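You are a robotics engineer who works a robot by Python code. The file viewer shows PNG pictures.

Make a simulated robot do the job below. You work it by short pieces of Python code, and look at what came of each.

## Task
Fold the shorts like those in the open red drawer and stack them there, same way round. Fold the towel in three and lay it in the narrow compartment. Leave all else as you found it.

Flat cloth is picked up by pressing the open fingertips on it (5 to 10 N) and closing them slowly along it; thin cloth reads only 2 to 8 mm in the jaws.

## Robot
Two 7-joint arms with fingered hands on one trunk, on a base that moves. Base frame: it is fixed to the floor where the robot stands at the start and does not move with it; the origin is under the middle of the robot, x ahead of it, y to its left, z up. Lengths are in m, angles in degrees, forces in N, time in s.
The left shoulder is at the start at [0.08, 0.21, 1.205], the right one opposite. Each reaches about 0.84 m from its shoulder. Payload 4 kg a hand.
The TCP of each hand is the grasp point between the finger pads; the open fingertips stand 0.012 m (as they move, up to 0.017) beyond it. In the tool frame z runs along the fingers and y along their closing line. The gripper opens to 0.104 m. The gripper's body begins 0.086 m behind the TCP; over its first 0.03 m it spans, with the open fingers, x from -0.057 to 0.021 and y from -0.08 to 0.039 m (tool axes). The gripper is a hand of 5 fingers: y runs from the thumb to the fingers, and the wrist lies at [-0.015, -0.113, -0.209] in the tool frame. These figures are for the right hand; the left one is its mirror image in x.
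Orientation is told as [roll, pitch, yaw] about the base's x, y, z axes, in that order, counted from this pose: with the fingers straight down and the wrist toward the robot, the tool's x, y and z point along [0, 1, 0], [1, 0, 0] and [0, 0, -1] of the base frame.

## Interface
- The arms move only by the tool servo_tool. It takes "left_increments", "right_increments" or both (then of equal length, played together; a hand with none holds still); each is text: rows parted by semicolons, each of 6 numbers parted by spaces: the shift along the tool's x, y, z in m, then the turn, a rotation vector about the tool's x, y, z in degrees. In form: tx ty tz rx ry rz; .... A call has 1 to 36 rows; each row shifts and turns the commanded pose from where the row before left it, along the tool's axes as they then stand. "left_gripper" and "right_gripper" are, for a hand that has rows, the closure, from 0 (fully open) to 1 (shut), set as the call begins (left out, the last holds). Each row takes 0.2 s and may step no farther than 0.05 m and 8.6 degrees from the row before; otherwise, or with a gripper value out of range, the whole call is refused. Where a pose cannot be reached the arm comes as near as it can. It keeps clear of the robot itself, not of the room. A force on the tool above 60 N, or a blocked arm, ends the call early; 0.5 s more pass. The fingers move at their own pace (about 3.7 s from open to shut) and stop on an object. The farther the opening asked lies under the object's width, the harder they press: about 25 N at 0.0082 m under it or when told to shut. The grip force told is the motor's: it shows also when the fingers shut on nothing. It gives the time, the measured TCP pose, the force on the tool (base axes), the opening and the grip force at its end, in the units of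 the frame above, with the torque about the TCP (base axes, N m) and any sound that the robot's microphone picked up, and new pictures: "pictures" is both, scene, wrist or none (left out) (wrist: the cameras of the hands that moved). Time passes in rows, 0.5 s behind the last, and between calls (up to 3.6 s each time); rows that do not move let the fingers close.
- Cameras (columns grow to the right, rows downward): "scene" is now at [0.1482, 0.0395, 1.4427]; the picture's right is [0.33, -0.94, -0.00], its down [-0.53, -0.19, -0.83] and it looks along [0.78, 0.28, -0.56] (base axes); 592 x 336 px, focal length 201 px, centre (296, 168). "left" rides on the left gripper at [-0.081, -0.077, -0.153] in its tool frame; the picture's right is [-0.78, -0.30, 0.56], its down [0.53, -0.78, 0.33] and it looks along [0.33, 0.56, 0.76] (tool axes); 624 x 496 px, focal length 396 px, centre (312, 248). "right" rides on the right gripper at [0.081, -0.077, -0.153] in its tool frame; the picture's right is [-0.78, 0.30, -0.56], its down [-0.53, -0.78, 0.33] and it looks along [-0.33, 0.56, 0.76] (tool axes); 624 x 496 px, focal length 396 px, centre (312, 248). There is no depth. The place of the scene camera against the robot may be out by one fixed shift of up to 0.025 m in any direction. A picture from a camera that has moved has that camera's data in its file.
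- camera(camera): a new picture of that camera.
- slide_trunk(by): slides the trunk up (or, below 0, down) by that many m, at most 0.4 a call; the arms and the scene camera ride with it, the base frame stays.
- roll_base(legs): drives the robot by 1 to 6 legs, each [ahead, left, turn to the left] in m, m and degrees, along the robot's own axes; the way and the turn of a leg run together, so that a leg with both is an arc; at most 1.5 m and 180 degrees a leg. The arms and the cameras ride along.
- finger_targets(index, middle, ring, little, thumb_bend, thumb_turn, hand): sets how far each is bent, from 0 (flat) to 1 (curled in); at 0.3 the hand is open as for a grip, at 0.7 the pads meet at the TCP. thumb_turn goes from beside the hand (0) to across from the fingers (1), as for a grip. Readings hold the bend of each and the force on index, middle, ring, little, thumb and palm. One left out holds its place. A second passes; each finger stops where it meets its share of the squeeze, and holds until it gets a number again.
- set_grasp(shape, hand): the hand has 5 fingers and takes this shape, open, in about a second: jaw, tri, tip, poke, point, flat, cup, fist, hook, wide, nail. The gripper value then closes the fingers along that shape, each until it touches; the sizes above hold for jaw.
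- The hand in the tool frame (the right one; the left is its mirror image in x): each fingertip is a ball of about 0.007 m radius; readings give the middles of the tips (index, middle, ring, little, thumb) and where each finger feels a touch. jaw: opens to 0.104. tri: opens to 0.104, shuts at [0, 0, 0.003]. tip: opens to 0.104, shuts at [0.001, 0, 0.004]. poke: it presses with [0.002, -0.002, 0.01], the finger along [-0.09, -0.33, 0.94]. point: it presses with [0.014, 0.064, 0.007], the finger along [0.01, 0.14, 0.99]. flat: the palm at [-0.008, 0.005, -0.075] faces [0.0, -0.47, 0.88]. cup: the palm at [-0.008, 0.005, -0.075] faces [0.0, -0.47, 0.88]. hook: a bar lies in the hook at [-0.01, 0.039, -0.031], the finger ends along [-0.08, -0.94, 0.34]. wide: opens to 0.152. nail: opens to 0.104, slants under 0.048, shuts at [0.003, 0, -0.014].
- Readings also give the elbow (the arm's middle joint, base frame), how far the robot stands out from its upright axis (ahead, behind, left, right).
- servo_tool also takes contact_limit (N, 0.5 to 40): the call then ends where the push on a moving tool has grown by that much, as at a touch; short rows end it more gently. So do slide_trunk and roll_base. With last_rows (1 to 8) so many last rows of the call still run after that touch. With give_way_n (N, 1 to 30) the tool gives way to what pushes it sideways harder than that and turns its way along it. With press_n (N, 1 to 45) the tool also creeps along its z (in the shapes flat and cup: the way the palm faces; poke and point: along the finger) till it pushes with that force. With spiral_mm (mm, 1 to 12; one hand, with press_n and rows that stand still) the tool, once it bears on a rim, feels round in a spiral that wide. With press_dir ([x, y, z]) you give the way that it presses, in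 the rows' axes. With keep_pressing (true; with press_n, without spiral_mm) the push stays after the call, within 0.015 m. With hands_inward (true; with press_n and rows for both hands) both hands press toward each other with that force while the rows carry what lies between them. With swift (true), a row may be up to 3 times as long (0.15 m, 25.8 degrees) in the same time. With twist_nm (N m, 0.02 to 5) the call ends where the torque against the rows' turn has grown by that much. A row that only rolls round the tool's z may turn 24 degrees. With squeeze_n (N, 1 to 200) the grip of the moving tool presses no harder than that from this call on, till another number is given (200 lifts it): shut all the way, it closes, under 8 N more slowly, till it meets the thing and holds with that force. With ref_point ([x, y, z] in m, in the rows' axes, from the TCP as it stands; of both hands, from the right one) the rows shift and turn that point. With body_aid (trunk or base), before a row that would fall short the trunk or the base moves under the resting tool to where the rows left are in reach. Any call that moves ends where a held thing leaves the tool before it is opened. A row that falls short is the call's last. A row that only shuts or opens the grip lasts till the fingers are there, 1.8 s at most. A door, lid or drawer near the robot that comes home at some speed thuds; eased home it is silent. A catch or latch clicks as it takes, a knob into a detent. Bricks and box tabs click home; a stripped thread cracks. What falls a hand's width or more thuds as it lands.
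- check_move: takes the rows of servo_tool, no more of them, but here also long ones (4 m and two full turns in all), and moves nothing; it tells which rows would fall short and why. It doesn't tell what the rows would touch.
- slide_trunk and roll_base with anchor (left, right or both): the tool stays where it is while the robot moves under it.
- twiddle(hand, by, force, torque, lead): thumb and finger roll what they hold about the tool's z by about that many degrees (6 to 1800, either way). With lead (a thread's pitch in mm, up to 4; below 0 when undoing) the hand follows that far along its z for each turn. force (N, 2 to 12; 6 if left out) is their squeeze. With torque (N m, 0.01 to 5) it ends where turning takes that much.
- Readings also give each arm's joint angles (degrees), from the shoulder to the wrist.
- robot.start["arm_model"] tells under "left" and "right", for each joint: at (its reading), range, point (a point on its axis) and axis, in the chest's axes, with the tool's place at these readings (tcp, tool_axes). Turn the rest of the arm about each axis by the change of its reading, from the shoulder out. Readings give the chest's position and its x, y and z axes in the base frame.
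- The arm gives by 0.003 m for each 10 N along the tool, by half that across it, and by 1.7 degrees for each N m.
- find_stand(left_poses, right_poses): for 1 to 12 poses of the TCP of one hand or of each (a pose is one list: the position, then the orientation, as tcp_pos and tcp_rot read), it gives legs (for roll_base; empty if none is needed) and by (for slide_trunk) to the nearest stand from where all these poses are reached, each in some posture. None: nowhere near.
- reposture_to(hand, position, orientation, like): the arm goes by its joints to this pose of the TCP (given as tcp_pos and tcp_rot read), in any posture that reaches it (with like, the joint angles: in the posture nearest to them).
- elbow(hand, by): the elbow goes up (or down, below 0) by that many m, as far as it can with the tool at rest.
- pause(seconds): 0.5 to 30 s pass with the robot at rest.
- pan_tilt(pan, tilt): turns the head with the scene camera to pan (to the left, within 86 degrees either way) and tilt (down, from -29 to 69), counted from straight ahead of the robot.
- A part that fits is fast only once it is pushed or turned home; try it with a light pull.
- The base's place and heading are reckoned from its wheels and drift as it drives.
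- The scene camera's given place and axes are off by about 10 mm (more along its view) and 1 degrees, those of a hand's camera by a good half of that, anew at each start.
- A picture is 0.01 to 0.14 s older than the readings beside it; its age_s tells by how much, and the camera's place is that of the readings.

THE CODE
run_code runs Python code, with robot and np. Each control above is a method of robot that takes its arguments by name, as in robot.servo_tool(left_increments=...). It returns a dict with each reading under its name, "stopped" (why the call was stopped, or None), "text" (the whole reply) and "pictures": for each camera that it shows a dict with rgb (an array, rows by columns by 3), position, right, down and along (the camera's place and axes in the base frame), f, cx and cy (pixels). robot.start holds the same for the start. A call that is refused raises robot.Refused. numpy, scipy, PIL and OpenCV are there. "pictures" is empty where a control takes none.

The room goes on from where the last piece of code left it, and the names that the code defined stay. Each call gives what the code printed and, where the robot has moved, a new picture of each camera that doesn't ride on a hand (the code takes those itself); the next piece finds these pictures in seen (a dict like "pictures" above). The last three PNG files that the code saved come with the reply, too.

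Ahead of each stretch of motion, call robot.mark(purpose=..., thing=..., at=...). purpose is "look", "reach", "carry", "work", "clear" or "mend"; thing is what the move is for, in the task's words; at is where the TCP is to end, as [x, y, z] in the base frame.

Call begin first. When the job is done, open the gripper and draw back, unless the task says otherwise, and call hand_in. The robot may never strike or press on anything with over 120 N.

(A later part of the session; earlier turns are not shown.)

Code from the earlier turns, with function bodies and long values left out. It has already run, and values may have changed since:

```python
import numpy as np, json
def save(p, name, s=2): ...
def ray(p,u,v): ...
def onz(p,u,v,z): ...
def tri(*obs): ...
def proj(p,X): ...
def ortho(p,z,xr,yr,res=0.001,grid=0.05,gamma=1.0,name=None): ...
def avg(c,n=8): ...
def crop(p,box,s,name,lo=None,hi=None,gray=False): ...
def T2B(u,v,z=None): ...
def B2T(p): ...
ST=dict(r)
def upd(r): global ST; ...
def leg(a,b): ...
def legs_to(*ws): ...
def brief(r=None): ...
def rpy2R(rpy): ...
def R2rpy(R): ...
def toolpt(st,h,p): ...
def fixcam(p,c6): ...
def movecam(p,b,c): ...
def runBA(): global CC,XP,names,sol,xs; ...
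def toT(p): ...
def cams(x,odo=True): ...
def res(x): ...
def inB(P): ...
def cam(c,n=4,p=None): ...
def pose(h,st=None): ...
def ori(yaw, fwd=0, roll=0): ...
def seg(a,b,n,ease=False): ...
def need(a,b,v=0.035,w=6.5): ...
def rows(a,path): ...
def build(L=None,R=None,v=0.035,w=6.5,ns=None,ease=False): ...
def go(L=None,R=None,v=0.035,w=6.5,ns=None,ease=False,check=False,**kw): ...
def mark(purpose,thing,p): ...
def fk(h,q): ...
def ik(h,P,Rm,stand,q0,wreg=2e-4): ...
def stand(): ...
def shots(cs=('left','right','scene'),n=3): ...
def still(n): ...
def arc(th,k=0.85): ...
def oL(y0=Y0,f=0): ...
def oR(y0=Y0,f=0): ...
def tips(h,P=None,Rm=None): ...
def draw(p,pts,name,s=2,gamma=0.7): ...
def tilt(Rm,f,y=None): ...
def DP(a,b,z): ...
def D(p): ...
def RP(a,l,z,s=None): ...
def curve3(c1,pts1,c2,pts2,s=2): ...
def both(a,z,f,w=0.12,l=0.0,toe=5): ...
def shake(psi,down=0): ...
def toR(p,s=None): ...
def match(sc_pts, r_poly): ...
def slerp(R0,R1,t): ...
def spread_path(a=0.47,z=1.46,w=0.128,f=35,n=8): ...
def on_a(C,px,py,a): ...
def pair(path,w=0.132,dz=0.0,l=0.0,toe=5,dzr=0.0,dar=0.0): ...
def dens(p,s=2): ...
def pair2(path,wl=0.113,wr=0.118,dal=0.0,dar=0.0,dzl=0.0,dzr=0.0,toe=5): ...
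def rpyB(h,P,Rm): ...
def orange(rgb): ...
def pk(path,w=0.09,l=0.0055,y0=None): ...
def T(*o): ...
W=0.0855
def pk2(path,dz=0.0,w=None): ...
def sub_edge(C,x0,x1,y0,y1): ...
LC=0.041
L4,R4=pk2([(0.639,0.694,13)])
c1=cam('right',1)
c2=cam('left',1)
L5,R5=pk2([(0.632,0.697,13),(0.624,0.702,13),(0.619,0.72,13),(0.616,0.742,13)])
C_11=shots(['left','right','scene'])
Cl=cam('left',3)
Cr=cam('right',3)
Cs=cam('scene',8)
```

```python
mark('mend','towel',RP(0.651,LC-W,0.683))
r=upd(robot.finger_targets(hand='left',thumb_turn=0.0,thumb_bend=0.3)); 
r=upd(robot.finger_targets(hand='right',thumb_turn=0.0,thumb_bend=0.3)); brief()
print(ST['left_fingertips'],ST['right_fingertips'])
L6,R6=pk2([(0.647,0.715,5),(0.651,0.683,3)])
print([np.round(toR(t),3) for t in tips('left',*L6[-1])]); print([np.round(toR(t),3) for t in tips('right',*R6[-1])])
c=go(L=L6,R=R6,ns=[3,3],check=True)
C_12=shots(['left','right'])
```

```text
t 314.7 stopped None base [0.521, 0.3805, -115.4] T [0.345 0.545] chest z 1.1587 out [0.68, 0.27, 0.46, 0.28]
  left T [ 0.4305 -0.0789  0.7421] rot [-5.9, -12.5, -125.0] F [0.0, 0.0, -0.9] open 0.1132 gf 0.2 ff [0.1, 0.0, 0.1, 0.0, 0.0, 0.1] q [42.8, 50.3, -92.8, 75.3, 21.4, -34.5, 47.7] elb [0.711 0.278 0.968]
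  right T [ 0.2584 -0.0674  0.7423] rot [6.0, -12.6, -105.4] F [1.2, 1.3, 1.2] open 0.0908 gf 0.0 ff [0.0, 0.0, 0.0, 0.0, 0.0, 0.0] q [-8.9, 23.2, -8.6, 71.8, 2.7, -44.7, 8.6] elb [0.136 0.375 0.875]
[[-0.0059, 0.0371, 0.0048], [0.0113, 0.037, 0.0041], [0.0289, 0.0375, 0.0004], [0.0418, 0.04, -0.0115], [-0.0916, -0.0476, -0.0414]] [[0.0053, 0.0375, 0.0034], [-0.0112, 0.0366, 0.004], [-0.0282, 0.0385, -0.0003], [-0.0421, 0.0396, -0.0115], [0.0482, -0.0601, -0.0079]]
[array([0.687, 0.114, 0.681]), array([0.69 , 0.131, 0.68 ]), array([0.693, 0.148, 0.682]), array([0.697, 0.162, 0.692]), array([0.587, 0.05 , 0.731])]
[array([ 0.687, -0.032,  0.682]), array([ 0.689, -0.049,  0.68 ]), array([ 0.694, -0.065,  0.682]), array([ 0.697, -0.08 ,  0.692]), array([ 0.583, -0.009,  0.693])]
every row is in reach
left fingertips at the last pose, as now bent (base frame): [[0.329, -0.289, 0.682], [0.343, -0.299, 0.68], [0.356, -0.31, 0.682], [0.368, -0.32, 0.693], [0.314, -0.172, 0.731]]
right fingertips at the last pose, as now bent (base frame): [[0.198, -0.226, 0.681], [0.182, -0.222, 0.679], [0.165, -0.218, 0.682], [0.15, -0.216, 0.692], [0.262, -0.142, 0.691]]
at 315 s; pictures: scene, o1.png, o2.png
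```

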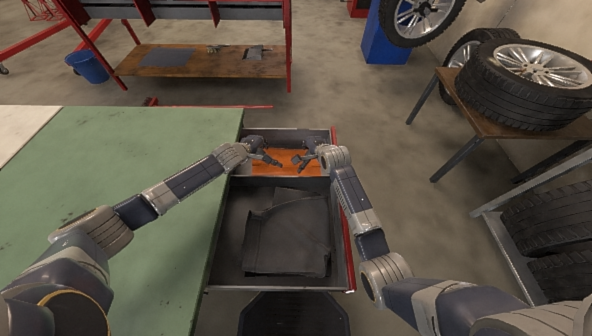

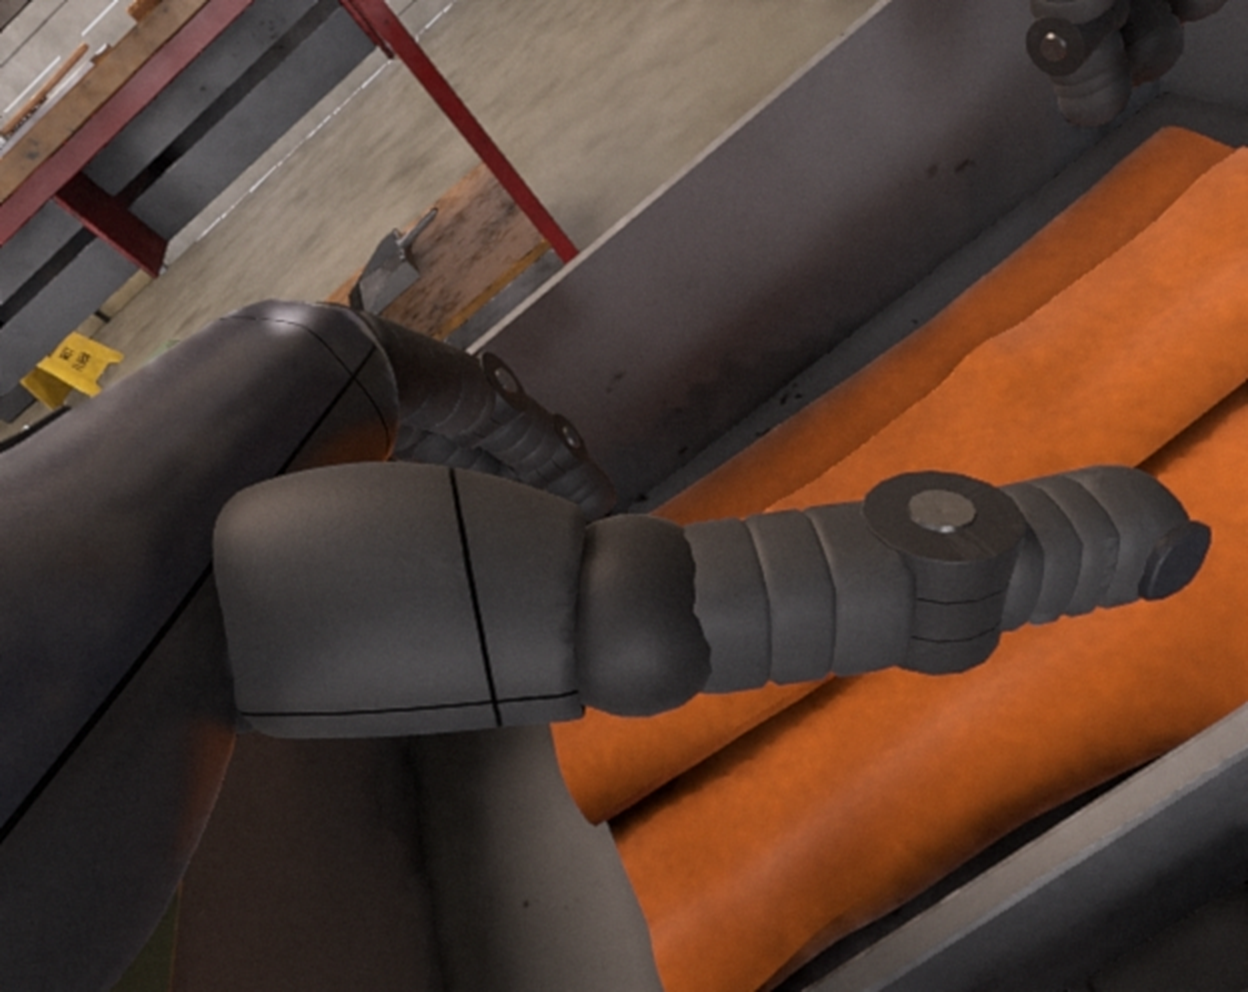

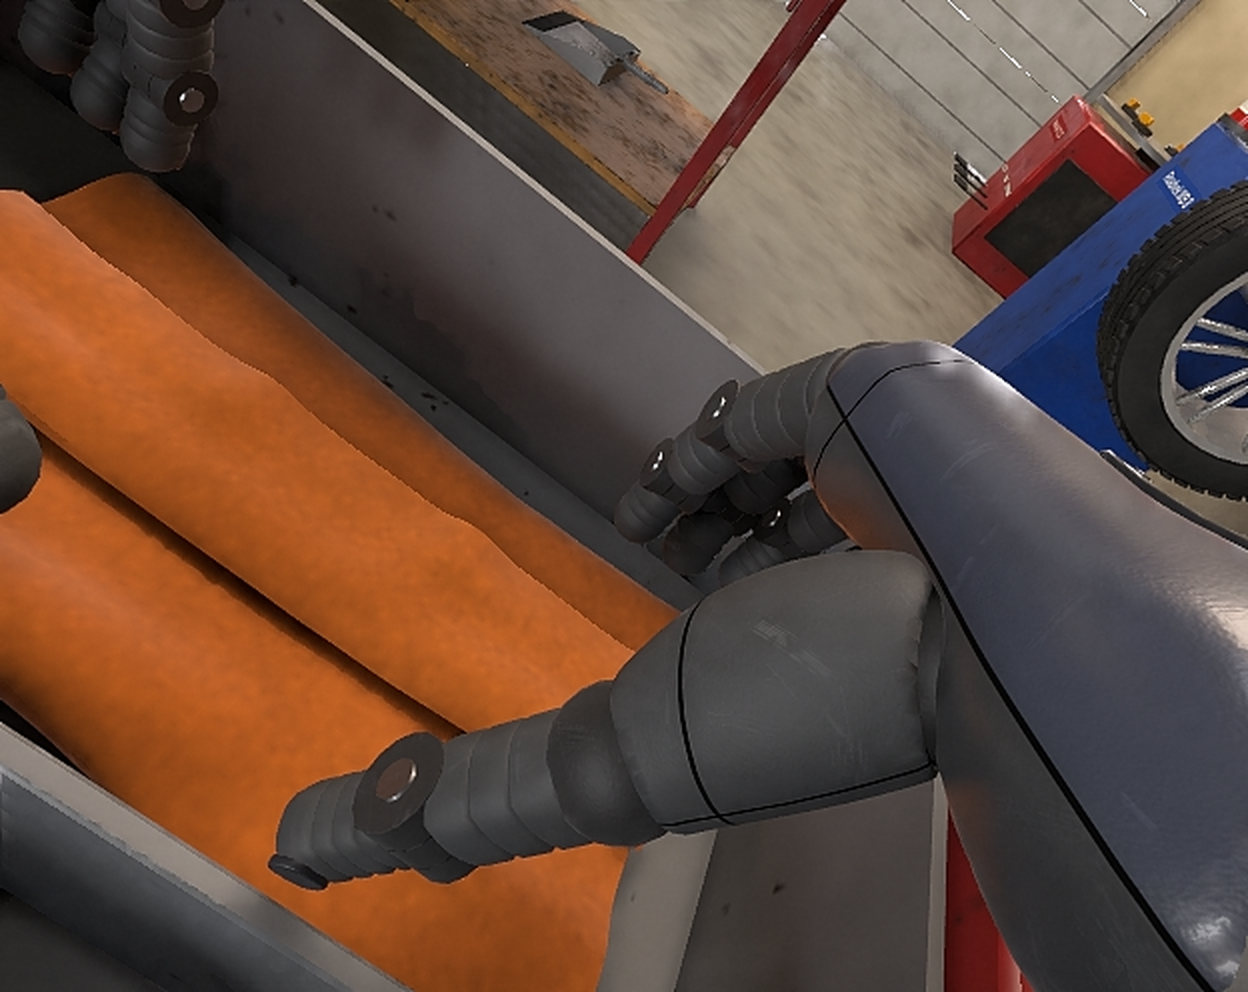

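```python
r=upd(robot.pause(seconds=0.5)); brief()
print(ST['left_fingertips'],ST['right_fingertips'],ST['left_bend'],ST['right_bend'])
print(toR(tips('left')[4]),toR(tips('right')[4]))
C_12=shots(['left','right','scene'])
crop(C_12['scene'],(215,95,365,215),8,'o3.png',lo=0,hi=200)
```

```text
t 315.2 stopped None base [0.521, 0.3805, -115.4] T [0.345 0.545] chest z 1.1587 out [0.68, 0.27, 0.46, 0.28]
  left T [ 0.4305 -0.0789  0.7421] rot [-5.9, -12.5, -125.0] F [0.0, -0.2, -0.9] open 0.1227 gf 0.0 ff [0.0, 0.0, 0.0, 0.0, 0.0, 0.0] q [42.8, 50.3, -92.8, 75.3, 21.4, -34.5, 47.7] elb [0.711 0.278 0.968]
  right T [ 0.2584 -0.0674  0.7423] rot [6.0, -12.6, -105.4] F [1.2, 1.3, 1.2] open 0.0989 gf 0.0 ff [0.0, 0.1, 0.1, 0.0, 0.1, 0.0] q [-8.9, 23.2, -8.6, 71.8, 2.7, -44.7, 8.6] elb [0.136 0.375 0.875]
[[-0.0059, 0.0371, 0.0048], [0.0113, 0.037, 0.0041], [0.0289, 0.0375, 0.0004], [0.0418, 0.04, -0.0115], [-0.1019, -0.0393, -0.0578]] [[0.0053, 0.0375, 0.0034], [-0.0112, 0.0366, 0.004], [-0.0282, 0.0385, -0.0003], [-0.0421, 0.0396, -0.0115], [0.0683, -0.0564, -0.0181]] [0.47, 0.47, 0.47, 0.45, 0.29, 0.17] [0.47, 0.47, 0.47, 0.47, 0.34, 0.53]
[0.548 0.042 0.8  ] [0.546 0.009 0.755]
at 315 s; pictures: scene, o1.png, o2.png, o3.png
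```

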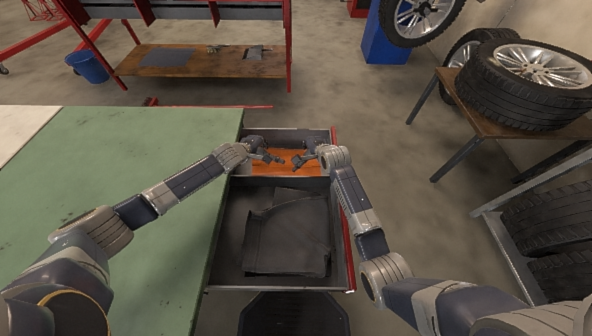

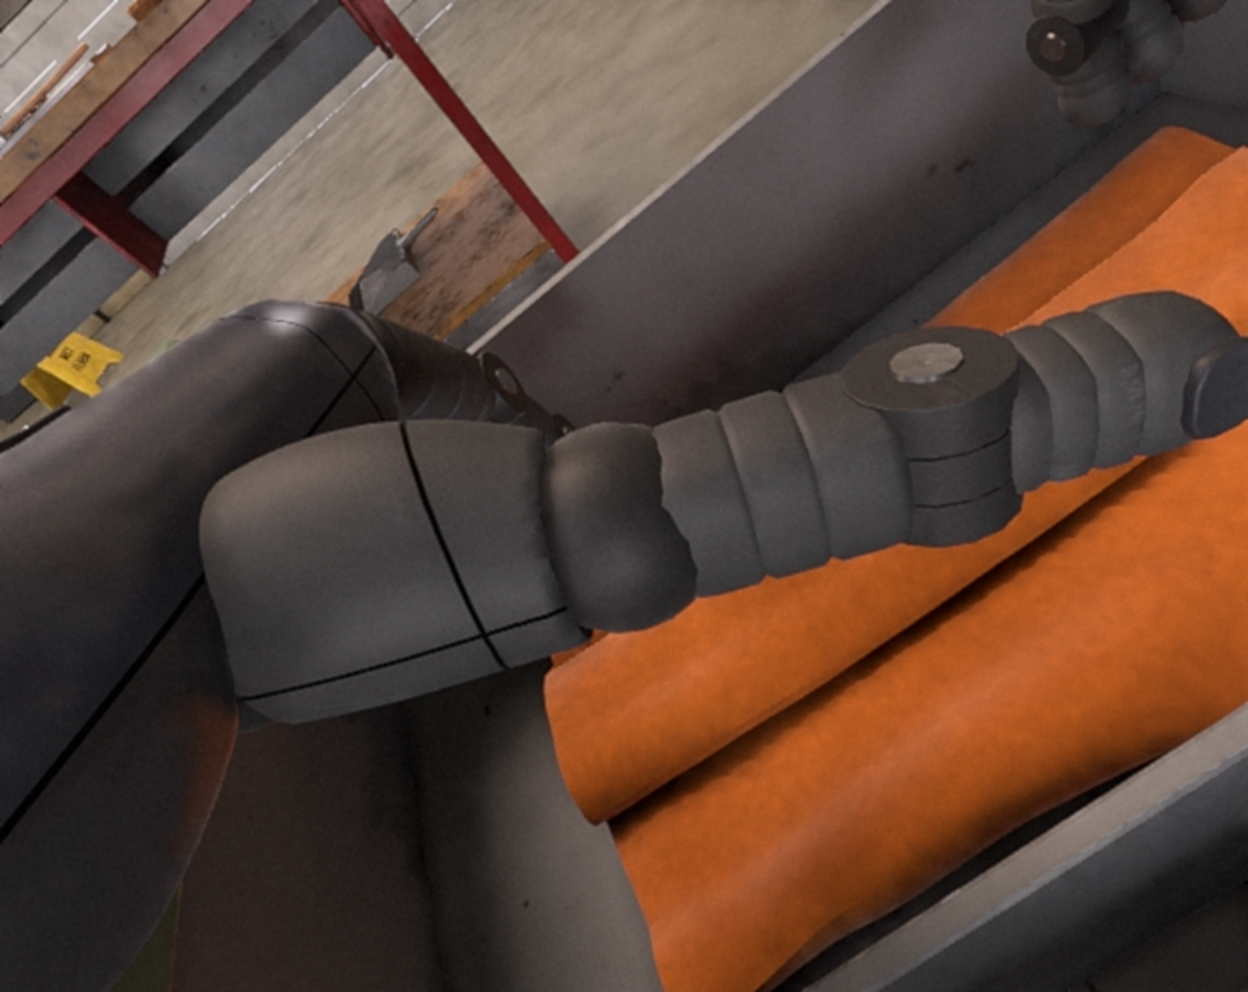

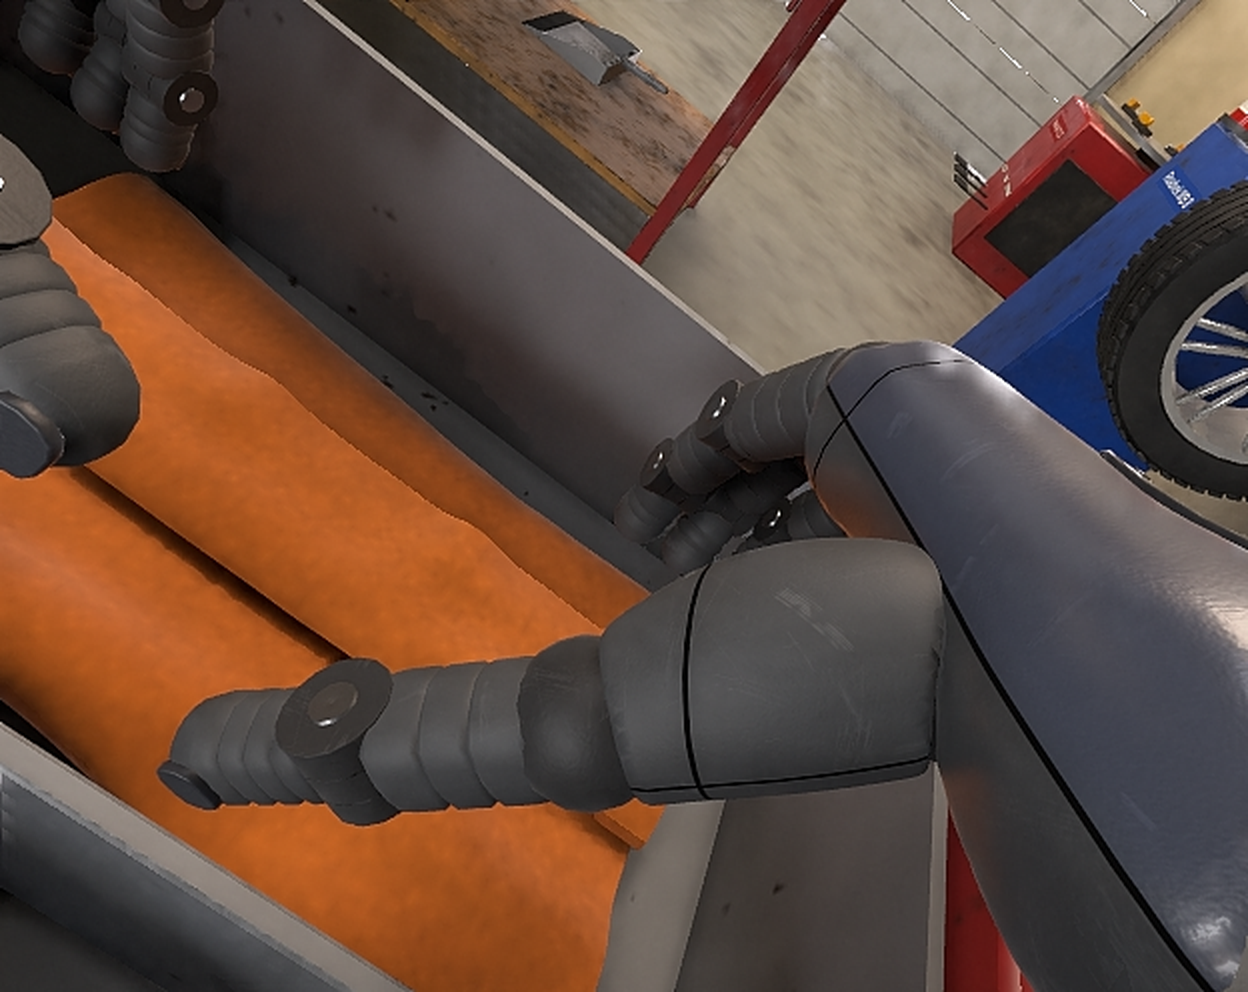

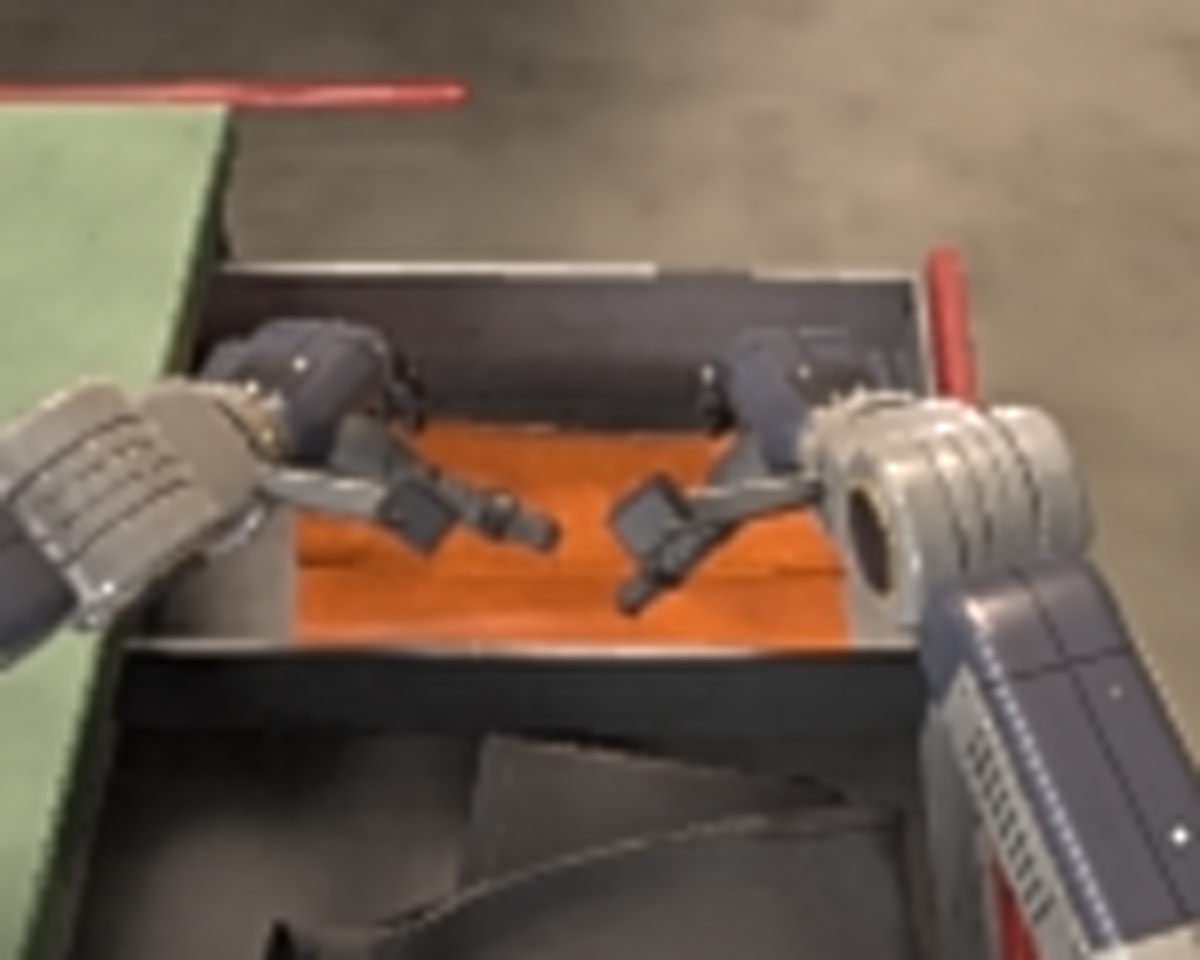

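```python
mark('mend','towel',RP(0.612,LC-W,0.686))
r=upd(robot.finger_targets(hand='right',thumb_turn=0.25,thumb_bend=0.38))
print(toR(tips('left')[4]),toR(tips('right')[4]),ST['left_bend'],ST['right_bend'])
L6,R6=pk2([(0.647,0.712,5),(0.651,0.684,3),(0.632,0.683,3),(0.612,0.687,3)])
r=go(L=L6,R=R6,ns=[3,3,3,3])
print(toR(tips('left')[4]),toR(tips('right')[4]),ST['left_bend'],ST['right_bend'])
C_13=shots(['left','right','scene'])
crop(C_13['scene'],(215,95,365,215),8,'o3.png',lo=0,hi=200)
```

```text
[0.554 0.037 0.824] [0.557 0.035 0.788] [0.47, 0.47, 0.47, 0.45, 0.34, 0.02] [0.47, 0.47, 0.47, 0.46, 0.4, 0.25]
t 319.2 stopped None base [0.521, 0.3805, -115.4] T [0.345 0.545] chest z 1.1587 out [0.68, 0.27, 0.44, 0.28]
  left T [ 0.4299 -0.0742  0.6878] rot [-6.1, -3.3, -125.4] F [0.1, -0.3, -1.9] open 0.1333 gf 0.0 ff [0.0, 0.0, 0.0, 0.0, 0.1, 0.0] q [35.2, 53.4, -96.0, 63.3, 35.6, -32.6, 42.9] elb [0.692 0.249 0.982]
  right T [ 0.259  -0.0626  0.687 ] rot [5.7, -3.2, -104.8] F [0.9, -0.2, 1.3] open 0.1085 gf 0.1 ff [0.1, 0.0, 0.0, 0.0, 0.0, 0.0] q [-9.5, 28.0, -8.8, 59.2, 4.7, -46.2, 7.8] elb [0.139 0.353 0.885]
[0.562 0.035 0.776] [0.559 0.035 0.739] [0.47, 0.47, 0.47, 0.45, 0.34, 0.02] [0.47, 0.47, 0.47, 0.46, 0.4, 0.24]
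at 319 s; pictures: scene, o1.png, o2.png, o3.png
```

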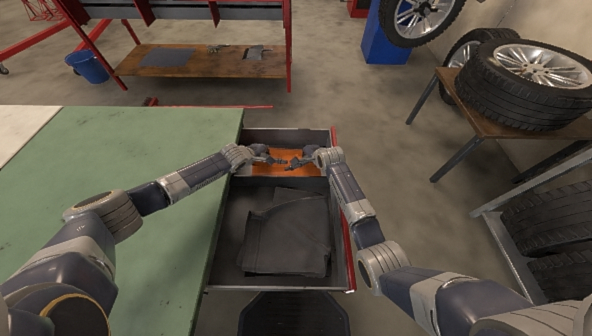

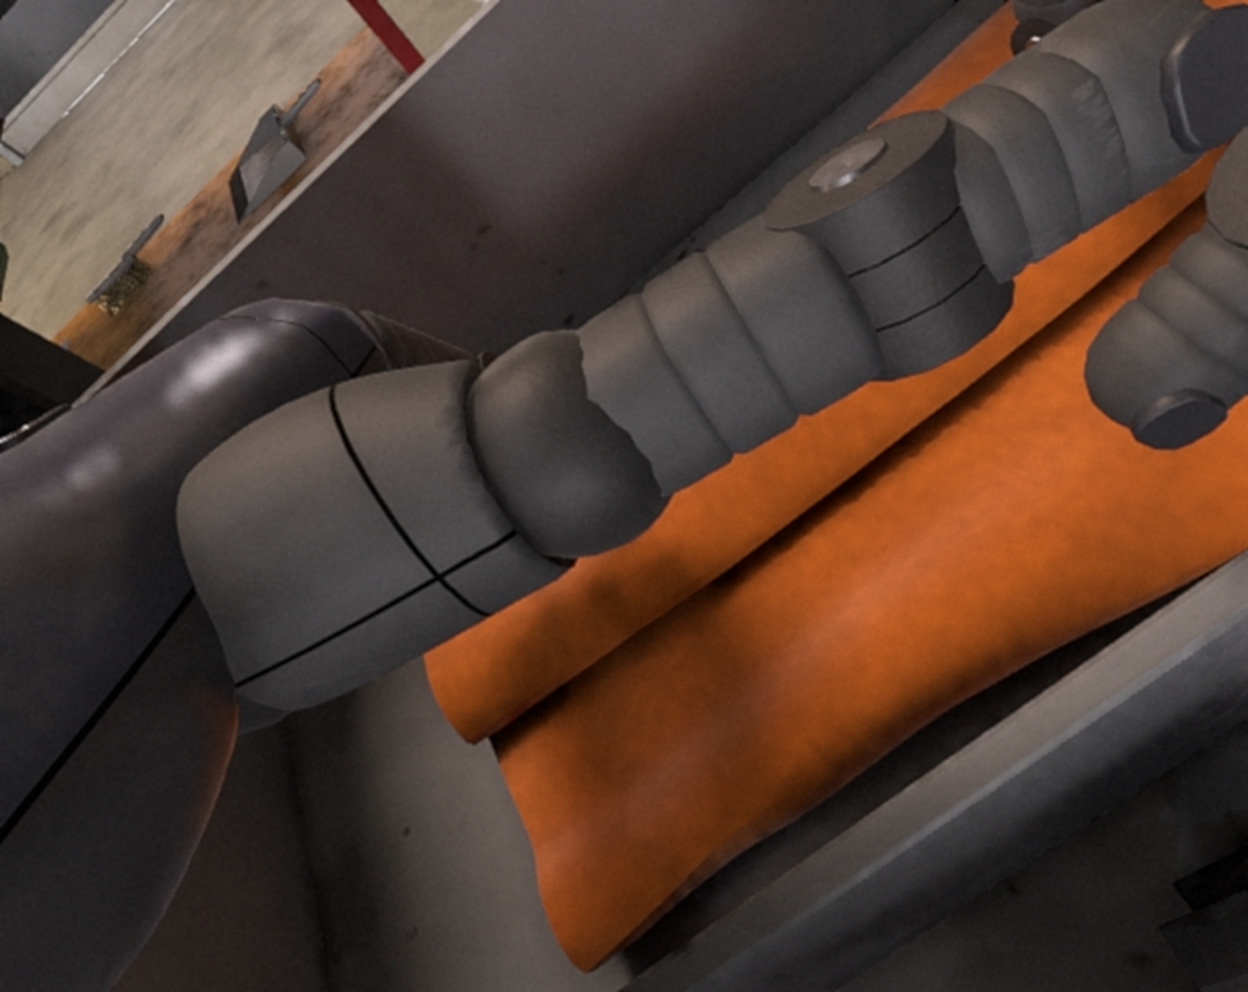

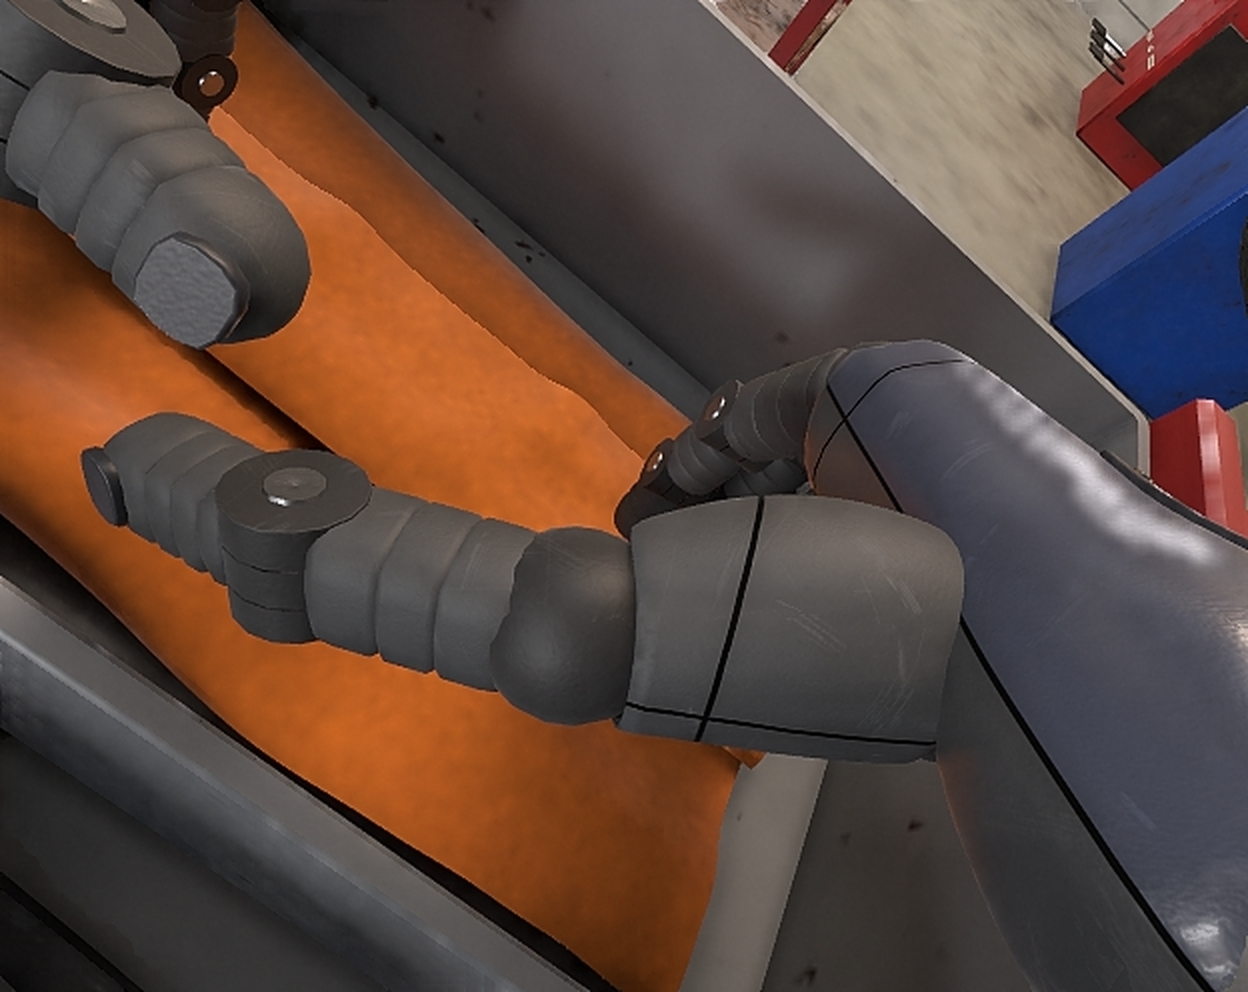

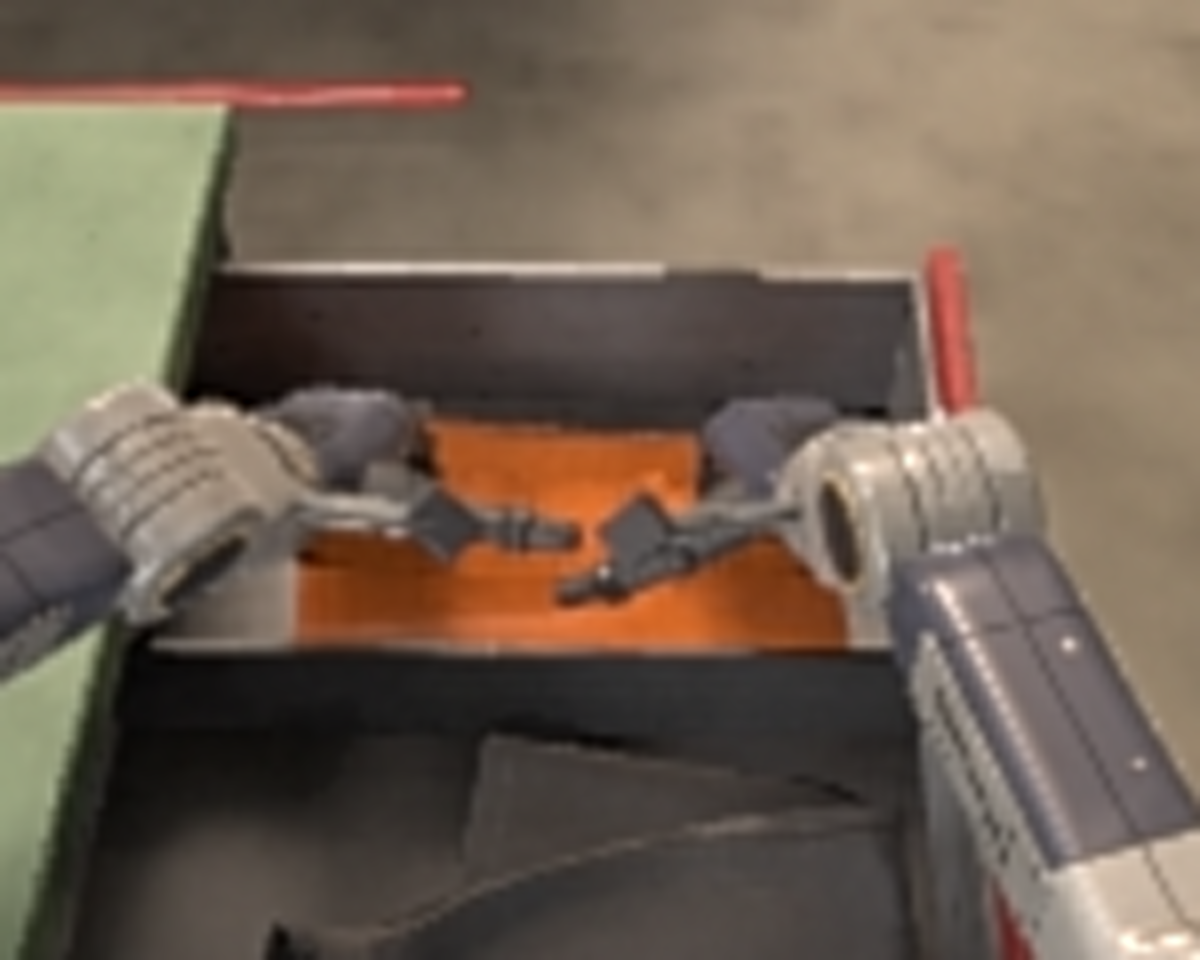

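```python
Cl2,Cr2=C_13['left'],C_13['right']; Cl1,Cr1=C_11['left'],C_11['right']
crop(Cr2,(60,0,400,300),3,'o1.png',lo=0,hi=200)
print('kink1 now',[toR(onz(Cr2,357/2,213/2,z)) for z in (0.675,0.685,0.695)],'before',[toR(onz(Cr1,268/2,375/2,z)) for z in (0.675,0.685,0.695)],[toR(onz(Cl1,775/2,503/2,z)) for z in (0.675,0.685,0.695)])
print('kink2 now',[toR(onz(Cr2,577/2,393/2,z)) for z in (0.675,0.685,0.695)],'before',[toR(onz(Cr1,472/2,523/2,z)) for z in (0.675,0.685,0.695)],[toR(onz(Cl1,975/2,348/2,z)) for z in (0.675,0.685,0.695)])
print('loop L end now',[toR(onz(Cl2,475/2,742/2,z)) for z in (0.67,0.68,0.69)],'before',[toR(onz(C_12['left'],598/2,823/2,z)) for z in (0.67,0.68,0.69)])
print(T((Cl2,475/2,742/2),(C_12['left'],598/2,823/2)))
print('floor spot',T((Cl2,407/2,831/2),(C_12['left'],525/2,903/2)),T((Cr2,527/2,250/2),(Cr1,432/2,400/2),(Cl1,790/2,393/2)))
print('near fold corner',T((Cl2,588/2,970/2),(C_13['scene'],215+297/8,95+645/8)))
print([np.round(toR(t),3) for t in tips('left')]); print([np.round(toR(t),3) for t in tips('right')])
draw(Cr2,list(tips('left'))+list(tips('right')),'o2.png')
```

```text
kink1 now [array([0.676, 0.081, 0.675]), array([0.666, 0.077, 0.685]), array([0.657, 0.072, 0.695])] before [array([0.677, 0.085, 0.675]), array([0.668, 0.081, 0.685]), array([0.66 , 0.077, 0.695])] [array([0.675, 0.078, 0.675]), array([0.666, 0.078, 0.685]), array([0.657, 0.078, 0.695])]
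kink2 now [array([0.677, 0.003, 0.675]), array([0.668, 0.004, 0.685]), array([0.658, 0.004, 0.695])] before [array([0.679, 0.004, 0.675]), array([0.67 , 0.004, 0.685]), array([0.661, 0.004, 0.695])] [array([ 0.676, -0.002,  0.675]), array([0.667, 0.002, 0.685]), array([0.658, 0.006, 0.695])]
loop L end now [array([0.621, 0.178, 0.67 ]), array([0.615, 0.172, 0.68 ]), array([0.608, 0.166, 0.69 ])] before [array([0.621, 0.179, 0.67 ]), array([0.615, 0.174, 0.68 ]), array([0.609, 0.169, 0.69 ])]
(array([0.628, 0.184, 0.659]), [0.0004, 0.0004])
floor spot (array([0.635, 0.234, 0.633]), [0.0001, 0.0001]) (array([0.731, 0.046, 0.658]), [0.0009, 0.0008, 0.0002])
near fold corner (array([0.56 , 0.17 , 0.678]), [0.0048, 0.0048])
[array([0.648, 0.114, 0.686]), array([0.651, 0.131, 0.685]), array([0.654, 0.148, 0.686]), array([0.658, 0.163, 0.698]), array([0.562, 0.035, 0.776])]
[array([ 0.648, -0.032,  0.686]), array([ 0.65 , -0.049,  0.684]), array([ 0.655, -0.065,  0.687]), array([ 0.659, -0.081,  0.697]), array([0.559, 0.035, 0.739])]
at 319 s; pictures: o1.png, o2.png
```

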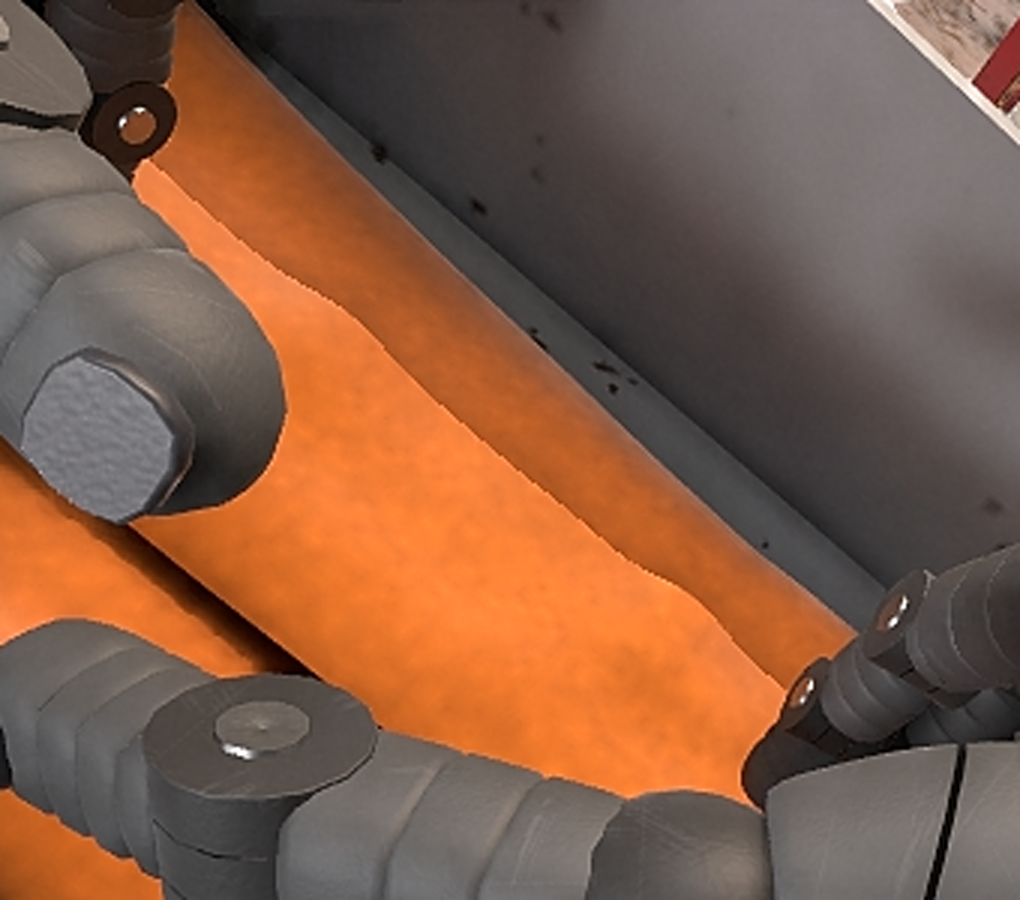

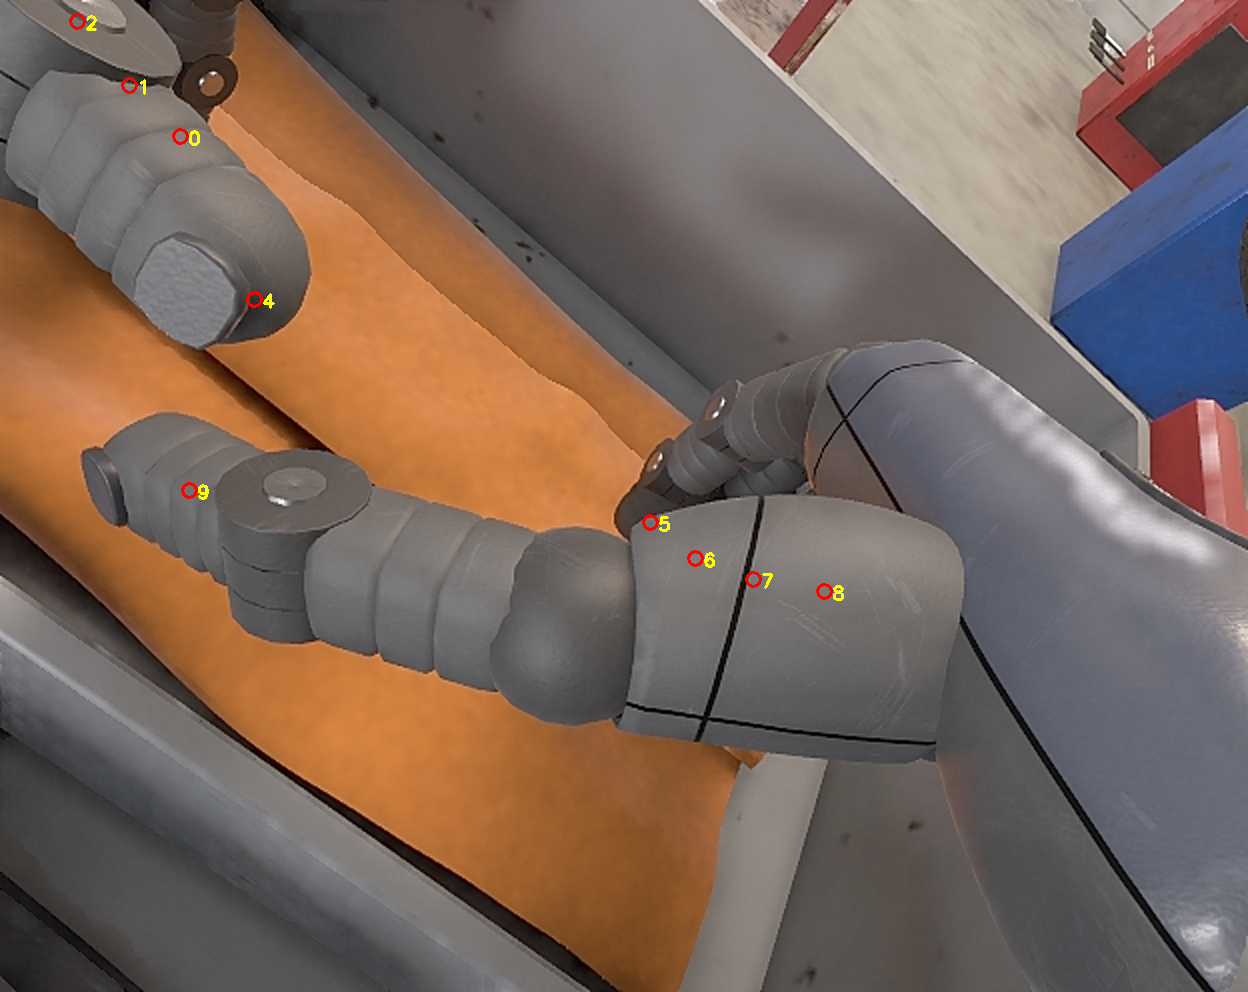

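```python
import inspect
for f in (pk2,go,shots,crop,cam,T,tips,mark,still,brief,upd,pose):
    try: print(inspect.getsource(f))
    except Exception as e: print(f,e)
ps=shots(['scene','left','right'])
print(type(ps))
```

```text
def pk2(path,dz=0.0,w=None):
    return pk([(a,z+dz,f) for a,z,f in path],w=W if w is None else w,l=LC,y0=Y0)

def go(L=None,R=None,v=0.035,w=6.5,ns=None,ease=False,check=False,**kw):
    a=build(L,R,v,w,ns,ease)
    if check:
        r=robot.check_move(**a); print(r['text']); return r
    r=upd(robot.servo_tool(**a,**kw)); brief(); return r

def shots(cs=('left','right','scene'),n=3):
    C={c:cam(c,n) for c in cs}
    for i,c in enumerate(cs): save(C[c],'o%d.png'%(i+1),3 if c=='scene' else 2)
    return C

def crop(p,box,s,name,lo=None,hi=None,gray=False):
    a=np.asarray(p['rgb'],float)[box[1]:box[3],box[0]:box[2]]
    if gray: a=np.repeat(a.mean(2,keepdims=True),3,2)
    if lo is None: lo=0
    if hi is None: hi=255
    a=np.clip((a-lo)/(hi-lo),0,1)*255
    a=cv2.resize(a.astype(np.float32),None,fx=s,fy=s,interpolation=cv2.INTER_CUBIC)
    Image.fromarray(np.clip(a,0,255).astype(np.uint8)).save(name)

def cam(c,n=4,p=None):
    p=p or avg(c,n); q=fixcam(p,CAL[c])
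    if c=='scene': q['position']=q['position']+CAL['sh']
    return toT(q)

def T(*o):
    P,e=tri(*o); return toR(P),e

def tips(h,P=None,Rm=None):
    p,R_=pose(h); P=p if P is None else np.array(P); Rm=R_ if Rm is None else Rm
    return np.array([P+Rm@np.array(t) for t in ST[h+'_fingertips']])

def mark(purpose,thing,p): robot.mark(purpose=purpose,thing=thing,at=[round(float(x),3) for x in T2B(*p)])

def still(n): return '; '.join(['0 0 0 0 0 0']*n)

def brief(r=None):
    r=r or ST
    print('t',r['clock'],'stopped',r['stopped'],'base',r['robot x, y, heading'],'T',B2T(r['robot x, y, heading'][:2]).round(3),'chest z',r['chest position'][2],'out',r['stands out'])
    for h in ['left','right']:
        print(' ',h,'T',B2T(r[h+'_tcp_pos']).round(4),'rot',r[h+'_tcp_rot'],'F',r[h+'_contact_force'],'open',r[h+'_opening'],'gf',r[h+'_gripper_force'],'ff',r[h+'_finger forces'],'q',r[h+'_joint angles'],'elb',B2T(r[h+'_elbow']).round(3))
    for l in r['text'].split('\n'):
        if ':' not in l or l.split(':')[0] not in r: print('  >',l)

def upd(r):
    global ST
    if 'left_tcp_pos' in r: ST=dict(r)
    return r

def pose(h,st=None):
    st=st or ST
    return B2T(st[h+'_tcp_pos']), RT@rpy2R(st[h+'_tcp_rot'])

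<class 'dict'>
at 319 s; pictures: o1.png, o2.png, o3.png
```

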